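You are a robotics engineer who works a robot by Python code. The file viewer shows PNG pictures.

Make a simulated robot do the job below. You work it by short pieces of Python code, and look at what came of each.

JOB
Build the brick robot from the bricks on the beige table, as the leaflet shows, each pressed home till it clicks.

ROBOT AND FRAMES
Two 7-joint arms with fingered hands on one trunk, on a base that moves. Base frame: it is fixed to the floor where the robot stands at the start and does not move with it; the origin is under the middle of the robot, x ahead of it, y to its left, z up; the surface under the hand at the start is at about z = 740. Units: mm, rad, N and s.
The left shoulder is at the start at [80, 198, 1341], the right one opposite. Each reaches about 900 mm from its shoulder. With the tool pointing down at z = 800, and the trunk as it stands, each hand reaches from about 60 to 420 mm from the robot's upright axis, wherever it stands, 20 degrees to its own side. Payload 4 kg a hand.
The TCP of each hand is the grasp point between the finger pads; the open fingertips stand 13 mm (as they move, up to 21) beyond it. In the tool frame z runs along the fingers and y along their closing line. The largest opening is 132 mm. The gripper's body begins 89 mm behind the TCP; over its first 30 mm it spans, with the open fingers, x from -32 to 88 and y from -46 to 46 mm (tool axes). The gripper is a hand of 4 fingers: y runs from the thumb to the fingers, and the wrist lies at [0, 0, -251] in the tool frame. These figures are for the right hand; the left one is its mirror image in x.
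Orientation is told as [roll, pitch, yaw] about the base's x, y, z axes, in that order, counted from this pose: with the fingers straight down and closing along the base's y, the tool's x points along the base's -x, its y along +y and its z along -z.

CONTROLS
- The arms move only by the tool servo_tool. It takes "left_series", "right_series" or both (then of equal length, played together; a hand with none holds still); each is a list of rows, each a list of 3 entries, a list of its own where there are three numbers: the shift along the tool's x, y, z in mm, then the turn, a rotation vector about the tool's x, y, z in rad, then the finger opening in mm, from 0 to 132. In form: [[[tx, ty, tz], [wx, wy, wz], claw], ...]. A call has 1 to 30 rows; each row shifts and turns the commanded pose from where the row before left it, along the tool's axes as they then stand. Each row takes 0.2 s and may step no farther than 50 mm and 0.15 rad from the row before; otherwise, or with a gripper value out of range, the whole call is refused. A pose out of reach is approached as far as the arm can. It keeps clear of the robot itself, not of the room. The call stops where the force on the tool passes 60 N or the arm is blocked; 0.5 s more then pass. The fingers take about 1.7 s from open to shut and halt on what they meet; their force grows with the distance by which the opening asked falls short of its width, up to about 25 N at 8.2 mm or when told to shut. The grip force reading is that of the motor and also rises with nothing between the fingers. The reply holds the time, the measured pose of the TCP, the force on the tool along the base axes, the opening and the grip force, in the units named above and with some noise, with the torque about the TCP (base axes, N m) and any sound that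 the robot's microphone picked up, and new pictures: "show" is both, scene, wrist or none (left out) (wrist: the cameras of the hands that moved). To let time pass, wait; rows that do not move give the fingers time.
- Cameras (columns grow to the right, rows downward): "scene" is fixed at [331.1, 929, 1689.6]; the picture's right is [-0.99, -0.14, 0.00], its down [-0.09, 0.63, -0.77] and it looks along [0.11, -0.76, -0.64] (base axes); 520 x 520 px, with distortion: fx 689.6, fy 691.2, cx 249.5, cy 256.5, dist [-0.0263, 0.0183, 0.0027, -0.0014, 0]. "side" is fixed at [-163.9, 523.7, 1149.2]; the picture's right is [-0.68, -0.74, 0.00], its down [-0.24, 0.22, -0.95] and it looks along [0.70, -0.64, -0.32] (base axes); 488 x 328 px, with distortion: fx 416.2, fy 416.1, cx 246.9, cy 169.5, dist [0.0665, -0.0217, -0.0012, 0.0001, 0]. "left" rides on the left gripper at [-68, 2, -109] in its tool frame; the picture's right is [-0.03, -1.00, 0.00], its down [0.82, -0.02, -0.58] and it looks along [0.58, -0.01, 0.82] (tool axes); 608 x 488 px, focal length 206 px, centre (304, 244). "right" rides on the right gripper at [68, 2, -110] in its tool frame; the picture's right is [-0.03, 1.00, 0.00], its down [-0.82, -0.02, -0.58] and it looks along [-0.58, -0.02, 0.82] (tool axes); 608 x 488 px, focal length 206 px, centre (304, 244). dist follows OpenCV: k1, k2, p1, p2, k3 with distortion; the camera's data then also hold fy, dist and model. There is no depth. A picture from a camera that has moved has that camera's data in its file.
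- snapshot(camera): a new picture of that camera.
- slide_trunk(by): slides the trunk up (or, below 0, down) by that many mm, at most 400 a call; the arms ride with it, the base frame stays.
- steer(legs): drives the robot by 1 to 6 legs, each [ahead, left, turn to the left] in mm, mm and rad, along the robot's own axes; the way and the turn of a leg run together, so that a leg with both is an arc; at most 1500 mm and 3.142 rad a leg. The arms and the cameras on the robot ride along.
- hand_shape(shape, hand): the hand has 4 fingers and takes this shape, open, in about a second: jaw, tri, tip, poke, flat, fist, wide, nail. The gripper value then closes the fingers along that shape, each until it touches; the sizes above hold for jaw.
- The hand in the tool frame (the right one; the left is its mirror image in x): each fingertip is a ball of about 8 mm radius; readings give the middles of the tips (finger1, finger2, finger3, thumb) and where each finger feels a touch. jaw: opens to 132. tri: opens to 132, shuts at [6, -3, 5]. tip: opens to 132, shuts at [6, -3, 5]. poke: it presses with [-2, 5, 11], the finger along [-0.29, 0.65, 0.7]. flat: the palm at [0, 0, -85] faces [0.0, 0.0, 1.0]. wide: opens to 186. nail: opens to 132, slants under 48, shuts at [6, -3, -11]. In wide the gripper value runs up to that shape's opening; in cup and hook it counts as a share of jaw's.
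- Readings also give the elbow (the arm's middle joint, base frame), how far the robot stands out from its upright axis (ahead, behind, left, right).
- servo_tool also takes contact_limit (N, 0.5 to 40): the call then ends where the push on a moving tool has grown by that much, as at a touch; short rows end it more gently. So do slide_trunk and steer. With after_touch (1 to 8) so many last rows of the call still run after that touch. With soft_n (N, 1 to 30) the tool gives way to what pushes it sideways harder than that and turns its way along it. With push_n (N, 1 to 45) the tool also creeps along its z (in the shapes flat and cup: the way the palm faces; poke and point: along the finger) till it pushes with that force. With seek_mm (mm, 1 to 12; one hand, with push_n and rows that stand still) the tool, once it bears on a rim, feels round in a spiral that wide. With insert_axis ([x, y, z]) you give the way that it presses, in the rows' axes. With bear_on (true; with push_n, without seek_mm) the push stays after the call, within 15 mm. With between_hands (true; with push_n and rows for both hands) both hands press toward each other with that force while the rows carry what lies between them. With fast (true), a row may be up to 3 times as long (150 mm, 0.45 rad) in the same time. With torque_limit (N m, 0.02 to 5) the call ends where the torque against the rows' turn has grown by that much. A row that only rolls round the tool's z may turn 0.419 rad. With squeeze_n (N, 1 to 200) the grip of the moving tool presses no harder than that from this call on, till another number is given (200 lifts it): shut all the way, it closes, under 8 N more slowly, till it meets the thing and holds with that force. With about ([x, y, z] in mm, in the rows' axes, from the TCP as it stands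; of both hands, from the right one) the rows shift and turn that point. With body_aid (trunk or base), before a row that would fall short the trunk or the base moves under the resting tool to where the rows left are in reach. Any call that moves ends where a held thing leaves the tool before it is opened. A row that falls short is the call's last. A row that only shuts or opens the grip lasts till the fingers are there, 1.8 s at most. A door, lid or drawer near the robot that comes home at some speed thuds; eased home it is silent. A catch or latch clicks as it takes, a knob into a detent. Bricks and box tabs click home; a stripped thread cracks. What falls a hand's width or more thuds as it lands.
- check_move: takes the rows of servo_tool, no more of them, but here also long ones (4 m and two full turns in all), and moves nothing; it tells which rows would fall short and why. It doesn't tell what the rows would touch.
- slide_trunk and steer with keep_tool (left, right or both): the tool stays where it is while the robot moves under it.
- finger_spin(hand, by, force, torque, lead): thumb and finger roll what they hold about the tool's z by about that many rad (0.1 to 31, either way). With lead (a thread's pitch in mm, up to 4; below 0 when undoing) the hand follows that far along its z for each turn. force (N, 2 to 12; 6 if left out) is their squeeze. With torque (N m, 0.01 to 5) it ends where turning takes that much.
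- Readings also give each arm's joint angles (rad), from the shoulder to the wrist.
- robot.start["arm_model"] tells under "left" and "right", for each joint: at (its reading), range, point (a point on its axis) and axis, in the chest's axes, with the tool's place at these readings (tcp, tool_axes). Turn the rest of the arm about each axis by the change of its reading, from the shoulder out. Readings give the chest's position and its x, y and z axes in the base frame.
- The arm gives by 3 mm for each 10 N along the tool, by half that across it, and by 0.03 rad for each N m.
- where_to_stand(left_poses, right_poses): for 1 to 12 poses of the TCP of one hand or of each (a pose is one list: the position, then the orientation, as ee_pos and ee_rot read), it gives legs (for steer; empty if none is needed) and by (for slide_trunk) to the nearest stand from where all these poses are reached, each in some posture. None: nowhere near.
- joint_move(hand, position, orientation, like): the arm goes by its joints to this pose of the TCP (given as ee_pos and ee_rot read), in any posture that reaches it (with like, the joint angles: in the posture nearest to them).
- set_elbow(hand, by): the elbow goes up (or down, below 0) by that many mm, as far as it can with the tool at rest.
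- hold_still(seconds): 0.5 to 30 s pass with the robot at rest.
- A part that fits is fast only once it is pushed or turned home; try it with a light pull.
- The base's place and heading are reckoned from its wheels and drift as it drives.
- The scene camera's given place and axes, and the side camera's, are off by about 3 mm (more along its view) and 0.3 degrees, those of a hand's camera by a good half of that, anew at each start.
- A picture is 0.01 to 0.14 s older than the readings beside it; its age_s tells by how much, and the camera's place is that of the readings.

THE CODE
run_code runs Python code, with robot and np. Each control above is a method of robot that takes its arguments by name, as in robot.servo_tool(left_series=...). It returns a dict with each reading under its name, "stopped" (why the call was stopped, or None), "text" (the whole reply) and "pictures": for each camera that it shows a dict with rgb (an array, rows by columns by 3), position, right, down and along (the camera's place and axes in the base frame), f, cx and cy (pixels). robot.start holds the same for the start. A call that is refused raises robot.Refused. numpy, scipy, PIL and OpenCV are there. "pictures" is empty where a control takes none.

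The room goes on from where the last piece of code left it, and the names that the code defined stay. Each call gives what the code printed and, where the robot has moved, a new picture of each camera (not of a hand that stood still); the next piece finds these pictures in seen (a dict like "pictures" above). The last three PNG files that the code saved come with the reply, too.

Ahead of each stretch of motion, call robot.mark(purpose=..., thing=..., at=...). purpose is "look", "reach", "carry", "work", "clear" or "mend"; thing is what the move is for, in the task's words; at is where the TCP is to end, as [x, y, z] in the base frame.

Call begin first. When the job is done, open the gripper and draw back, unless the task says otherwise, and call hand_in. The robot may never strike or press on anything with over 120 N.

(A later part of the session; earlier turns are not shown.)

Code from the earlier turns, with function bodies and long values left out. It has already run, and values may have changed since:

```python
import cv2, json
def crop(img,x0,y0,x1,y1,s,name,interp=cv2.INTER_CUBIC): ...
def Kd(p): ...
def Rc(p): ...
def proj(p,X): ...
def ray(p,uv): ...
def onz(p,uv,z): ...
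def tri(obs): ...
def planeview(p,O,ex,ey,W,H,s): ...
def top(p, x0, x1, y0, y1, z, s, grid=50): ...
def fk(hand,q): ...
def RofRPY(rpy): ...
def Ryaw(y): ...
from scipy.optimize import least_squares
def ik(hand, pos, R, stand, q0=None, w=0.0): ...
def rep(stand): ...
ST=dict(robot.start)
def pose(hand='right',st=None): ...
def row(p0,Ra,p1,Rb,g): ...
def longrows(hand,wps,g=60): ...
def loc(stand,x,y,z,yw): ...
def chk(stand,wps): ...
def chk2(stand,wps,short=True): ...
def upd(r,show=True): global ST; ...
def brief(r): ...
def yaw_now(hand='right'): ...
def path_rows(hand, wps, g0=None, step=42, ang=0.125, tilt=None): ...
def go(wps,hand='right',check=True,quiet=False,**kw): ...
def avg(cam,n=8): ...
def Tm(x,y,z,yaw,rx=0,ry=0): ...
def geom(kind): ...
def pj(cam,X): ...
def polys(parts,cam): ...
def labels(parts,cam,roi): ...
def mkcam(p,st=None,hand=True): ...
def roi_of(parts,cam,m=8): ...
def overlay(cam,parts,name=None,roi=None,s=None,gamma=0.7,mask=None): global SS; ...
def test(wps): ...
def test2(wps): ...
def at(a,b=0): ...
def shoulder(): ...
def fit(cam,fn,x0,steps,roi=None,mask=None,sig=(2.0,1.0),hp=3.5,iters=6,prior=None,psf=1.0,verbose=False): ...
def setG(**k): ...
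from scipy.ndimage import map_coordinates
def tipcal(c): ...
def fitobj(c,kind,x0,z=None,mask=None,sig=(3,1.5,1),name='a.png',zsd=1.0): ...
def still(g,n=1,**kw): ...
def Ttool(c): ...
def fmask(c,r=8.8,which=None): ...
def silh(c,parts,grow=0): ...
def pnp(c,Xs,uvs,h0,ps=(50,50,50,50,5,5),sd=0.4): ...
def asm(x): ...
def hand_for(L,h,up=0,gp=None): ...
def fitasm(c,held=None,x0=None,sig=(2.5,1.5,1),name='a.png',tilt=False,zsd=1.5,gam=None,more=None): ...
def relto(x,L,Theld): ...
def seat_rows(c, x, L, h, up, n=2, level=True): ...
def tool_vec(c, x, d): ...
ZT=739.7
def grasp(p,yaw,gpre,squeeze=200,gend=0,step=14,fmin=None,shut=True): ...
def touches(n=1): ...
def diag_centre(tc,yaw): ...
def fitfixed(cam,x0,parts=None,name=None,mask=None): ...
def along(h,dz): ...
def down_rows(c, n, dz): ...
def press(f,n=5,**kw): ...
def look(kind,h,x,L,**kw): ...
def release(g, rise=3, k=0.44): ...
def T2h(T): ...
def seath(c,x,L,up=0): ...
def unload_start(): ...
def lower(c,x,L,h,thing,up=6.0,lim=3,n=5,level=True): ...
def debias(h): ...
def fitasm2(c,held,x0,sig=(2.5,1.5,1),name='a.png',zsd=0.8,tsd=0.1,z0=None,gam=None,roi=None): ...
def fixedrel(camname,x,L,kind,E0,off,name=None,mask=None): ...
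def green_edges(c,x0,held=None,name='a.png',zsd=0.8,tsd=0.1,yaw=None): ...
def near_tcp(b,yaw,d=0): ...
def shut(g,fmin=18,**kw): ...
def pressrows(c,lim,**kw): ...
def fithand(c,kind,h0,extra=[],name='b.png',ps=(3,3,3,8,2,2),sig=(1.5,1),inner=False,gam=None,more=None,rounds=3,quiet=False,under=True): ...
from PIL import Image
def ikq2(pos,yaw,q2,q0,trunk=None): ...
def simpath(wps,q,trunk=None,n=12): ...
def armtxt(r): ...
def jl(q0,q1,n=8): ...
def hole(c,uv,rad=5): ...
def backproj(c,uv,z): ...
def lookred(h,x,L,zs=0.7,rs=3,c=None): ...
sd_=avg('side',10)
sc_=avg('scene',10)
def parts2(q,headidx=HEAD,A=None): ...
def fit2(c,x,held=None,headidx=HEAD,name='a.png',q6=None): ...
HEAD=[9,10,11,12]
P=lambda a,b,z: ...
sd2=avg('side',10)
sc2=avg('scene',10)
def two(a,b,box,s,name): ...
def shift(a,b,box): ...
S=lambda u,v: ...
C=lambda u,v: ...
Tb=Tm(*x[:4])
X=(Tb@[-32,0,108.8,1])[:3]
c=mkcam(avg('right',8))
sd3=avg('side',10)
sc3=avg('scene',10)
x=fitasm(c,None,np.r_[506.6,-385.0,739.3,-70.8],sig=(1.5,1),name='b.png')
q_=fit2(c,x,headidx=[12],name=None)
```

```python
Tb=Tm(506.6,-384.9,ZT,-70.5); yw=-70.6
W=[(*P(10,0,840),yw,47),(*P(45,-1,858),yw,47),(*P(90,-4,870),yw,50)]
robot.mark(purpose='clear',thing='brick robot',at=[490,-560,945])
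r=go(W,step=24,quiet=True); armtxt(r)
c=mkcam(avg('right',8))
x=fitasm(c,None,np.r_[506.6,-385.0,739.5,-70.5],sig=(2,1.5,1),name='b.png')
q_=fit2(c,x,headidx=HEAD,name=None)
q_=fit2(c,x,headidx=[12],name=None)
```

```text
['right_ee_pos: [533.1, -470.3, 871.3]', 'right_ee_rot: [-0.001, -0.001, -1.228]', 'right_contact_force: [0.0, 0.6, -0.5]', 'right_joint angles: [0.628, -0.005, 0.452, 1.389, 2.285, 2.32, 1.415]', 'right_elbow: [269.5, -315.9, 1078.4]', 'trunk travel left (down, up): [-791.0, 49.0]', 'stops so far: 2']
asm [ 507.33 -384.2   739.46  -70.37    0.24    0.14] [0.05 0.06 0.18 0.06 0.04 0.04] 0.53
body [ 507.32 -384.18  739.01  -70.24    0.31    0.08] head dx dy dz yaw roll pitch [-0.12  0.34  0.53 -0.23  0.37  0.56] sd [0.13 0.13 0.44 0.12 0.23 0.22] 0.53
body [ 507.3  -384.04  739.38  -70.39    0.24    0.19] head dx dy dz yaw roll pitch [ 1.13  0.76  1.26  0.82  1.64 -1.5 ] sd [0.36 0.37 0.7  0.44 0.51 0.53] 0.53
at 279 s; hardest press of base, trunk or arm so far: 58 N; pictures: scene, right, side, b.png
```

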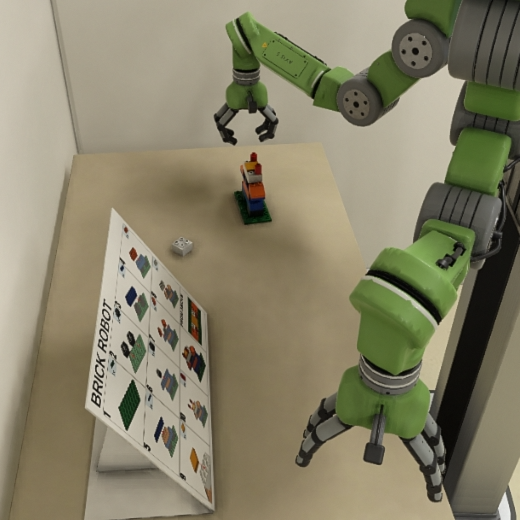

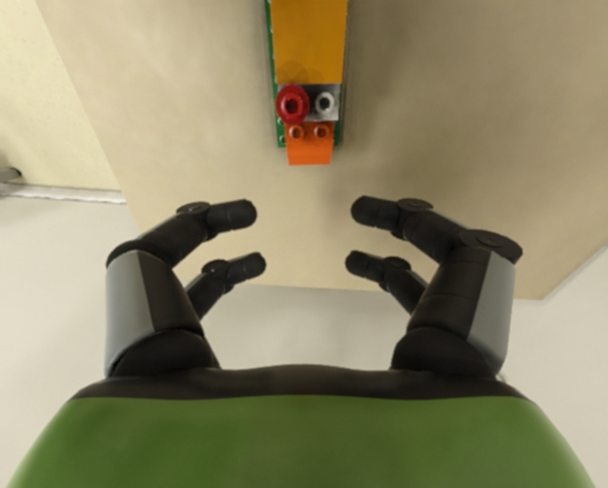

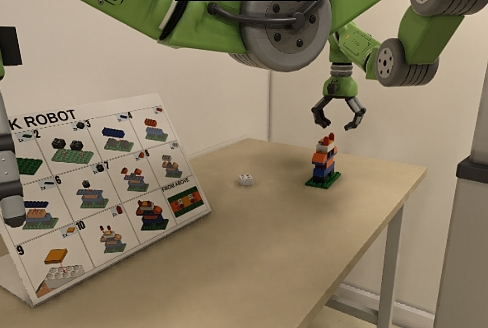

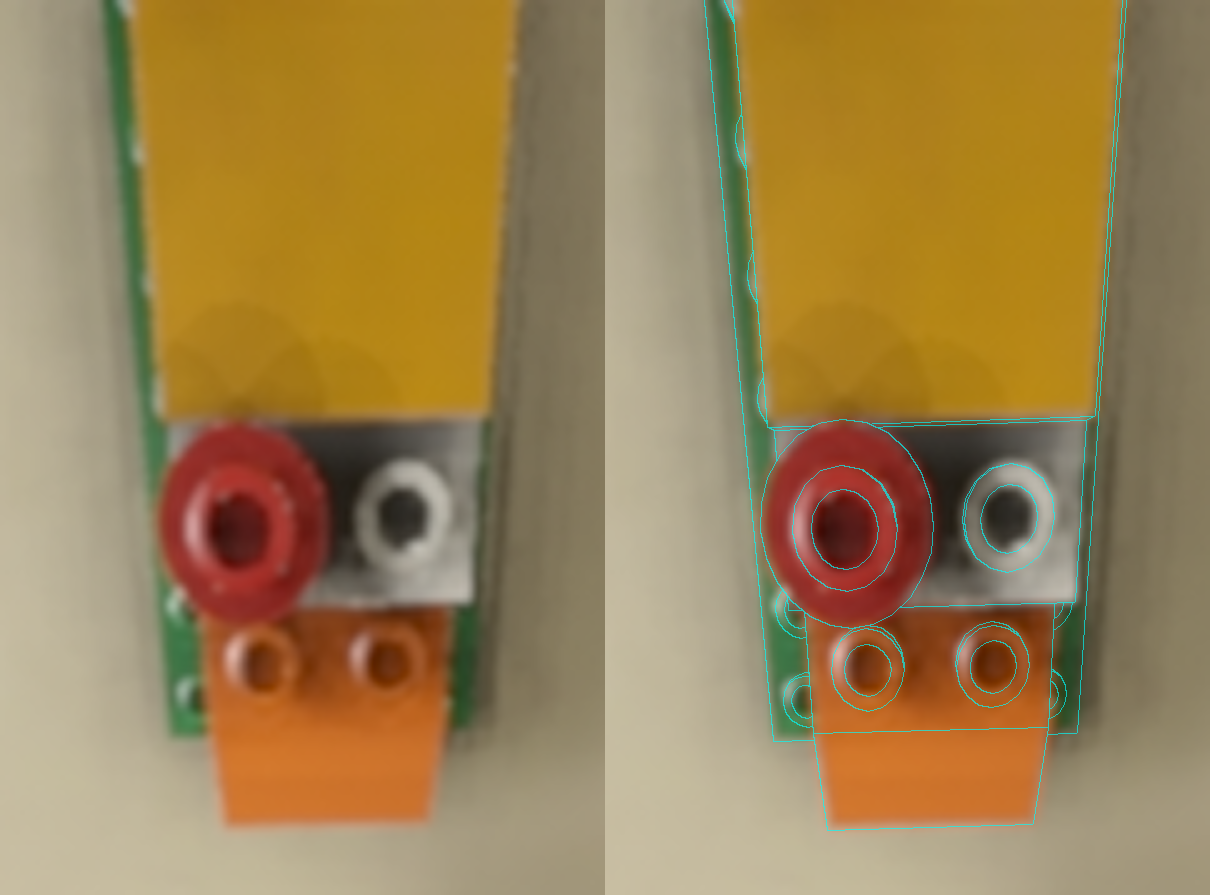

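```python
W=[(530,-520,905,yw,75),(505,-575,935,yw,100)]
q=np.array(ST['right_joint angles']); simpath([(*ST['right_ee_pos'],yw)]+W,q)
r=go(W,quiet=True); armtxt(r)
r=upd(robot.hold_still(seconds=1.0),False); print([l for l in r['text'].split('\n') if 'heard' in l])
sd4=avg('side',12); sc4=avg('scene',12)
f=lambda p,b,s:cv2.resize(np.clip(p['rgb']*1.15,0,255).astype('uint8')[b[1]:b[3],b[0]:b[2]],None,fx=s,fy=s,interpolation=cv2.INTER_CUBIC)
Image.fromarray(np.hstack([f(sd4,(296,122,350,196),10),f(sc4,(226,147,280,221+0),10)])).save('/tmp/a.png')
Image.fromarray(f(sd4,(0,90,220,310),5)).save('/tmp/b.png')
```

```text
[ 530.  -520.   905.   -70.6] [0.73 0.07 0.52 1.3  2.22 2.42 1.25] j3 [  87. -204. -167.] el [ 178. -286. -287.]
[ 505.  -575.   935.   -70.6] [0.86 0.1  0.6  1.23 2.15 2.51 1.04] j3 [  89. -209. -167.] el [ 178. -313. -270.]
['right_ee_pos: [504.7, -575.5, 934.9]', 'right_ee_rot: [-0.002, -0.001, -1.236]', 'right_contact_force: [-0.3, -0.4, 0.2]', 'right_joint angles: [0.862, 0.091, 0.609, 1.244, 2.135, 2.525, 1.038]', 'right_elbow: [289.1, -368.3, 1108.5]', 'trunk travel left (down, up): [-791.0, 49.0]', 'stops so far: 2']
[]
at 282 s; hardest press of base, trunk or arm so far: 58 N; pictures: scene, right, side, a.png, b.png
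```

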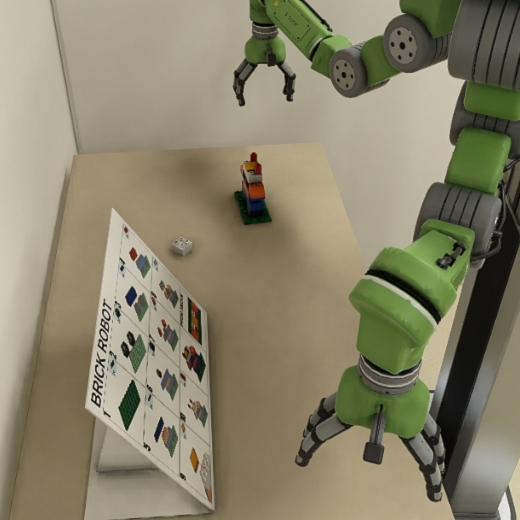

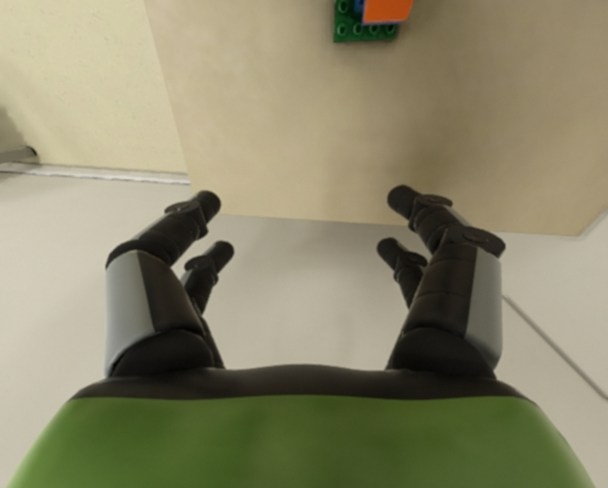

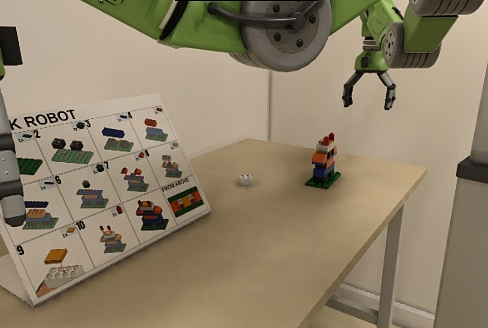

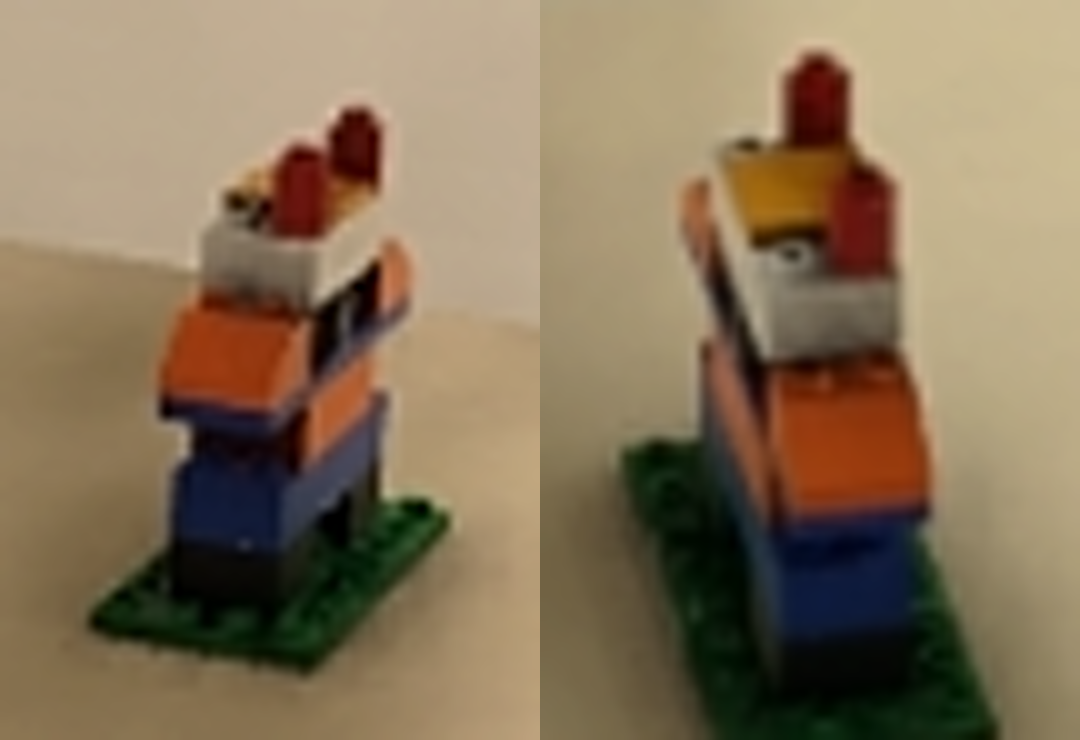

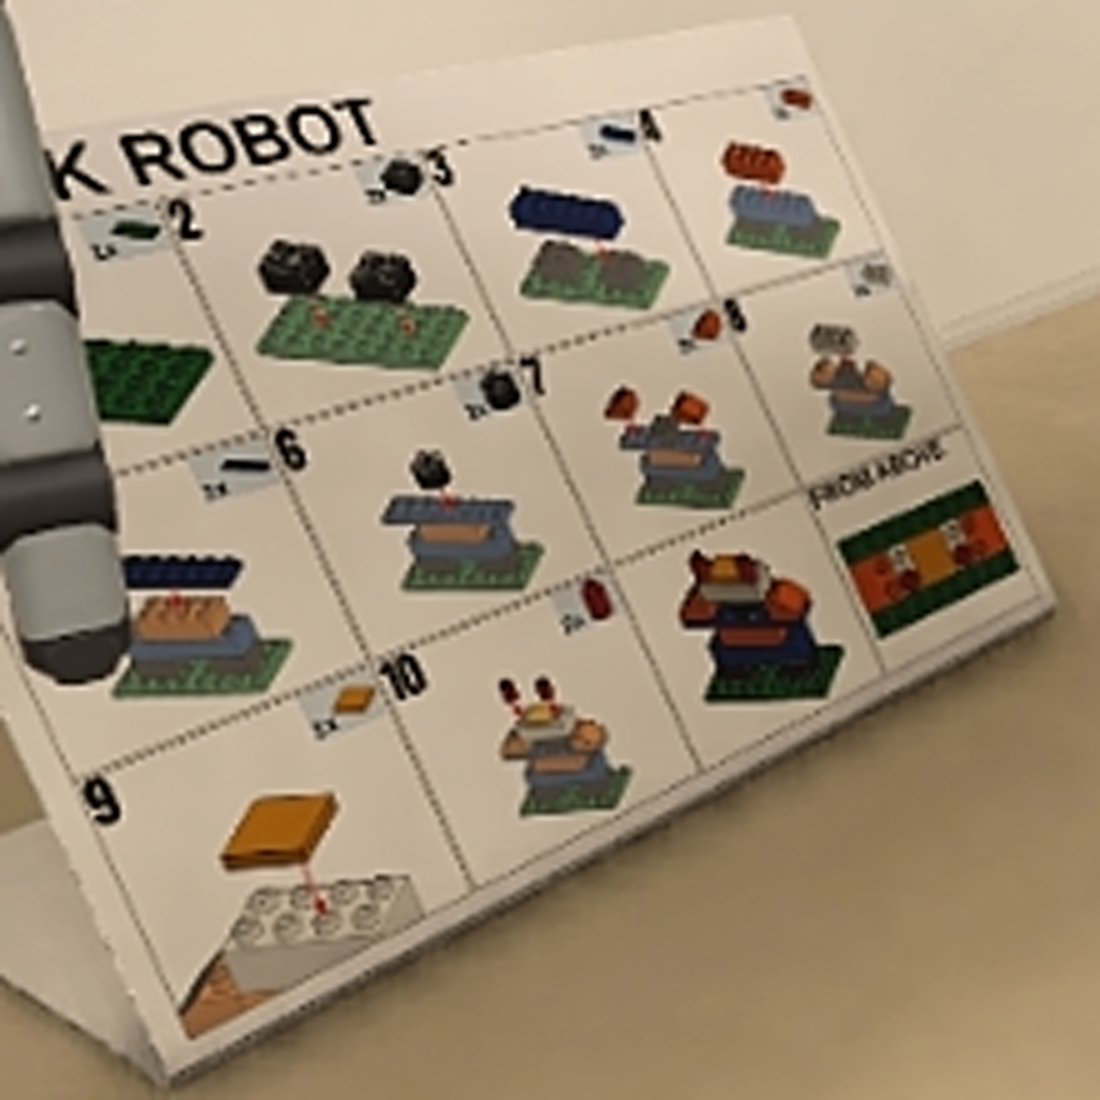

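Request:
hand_in()

```text
Handed in.
```

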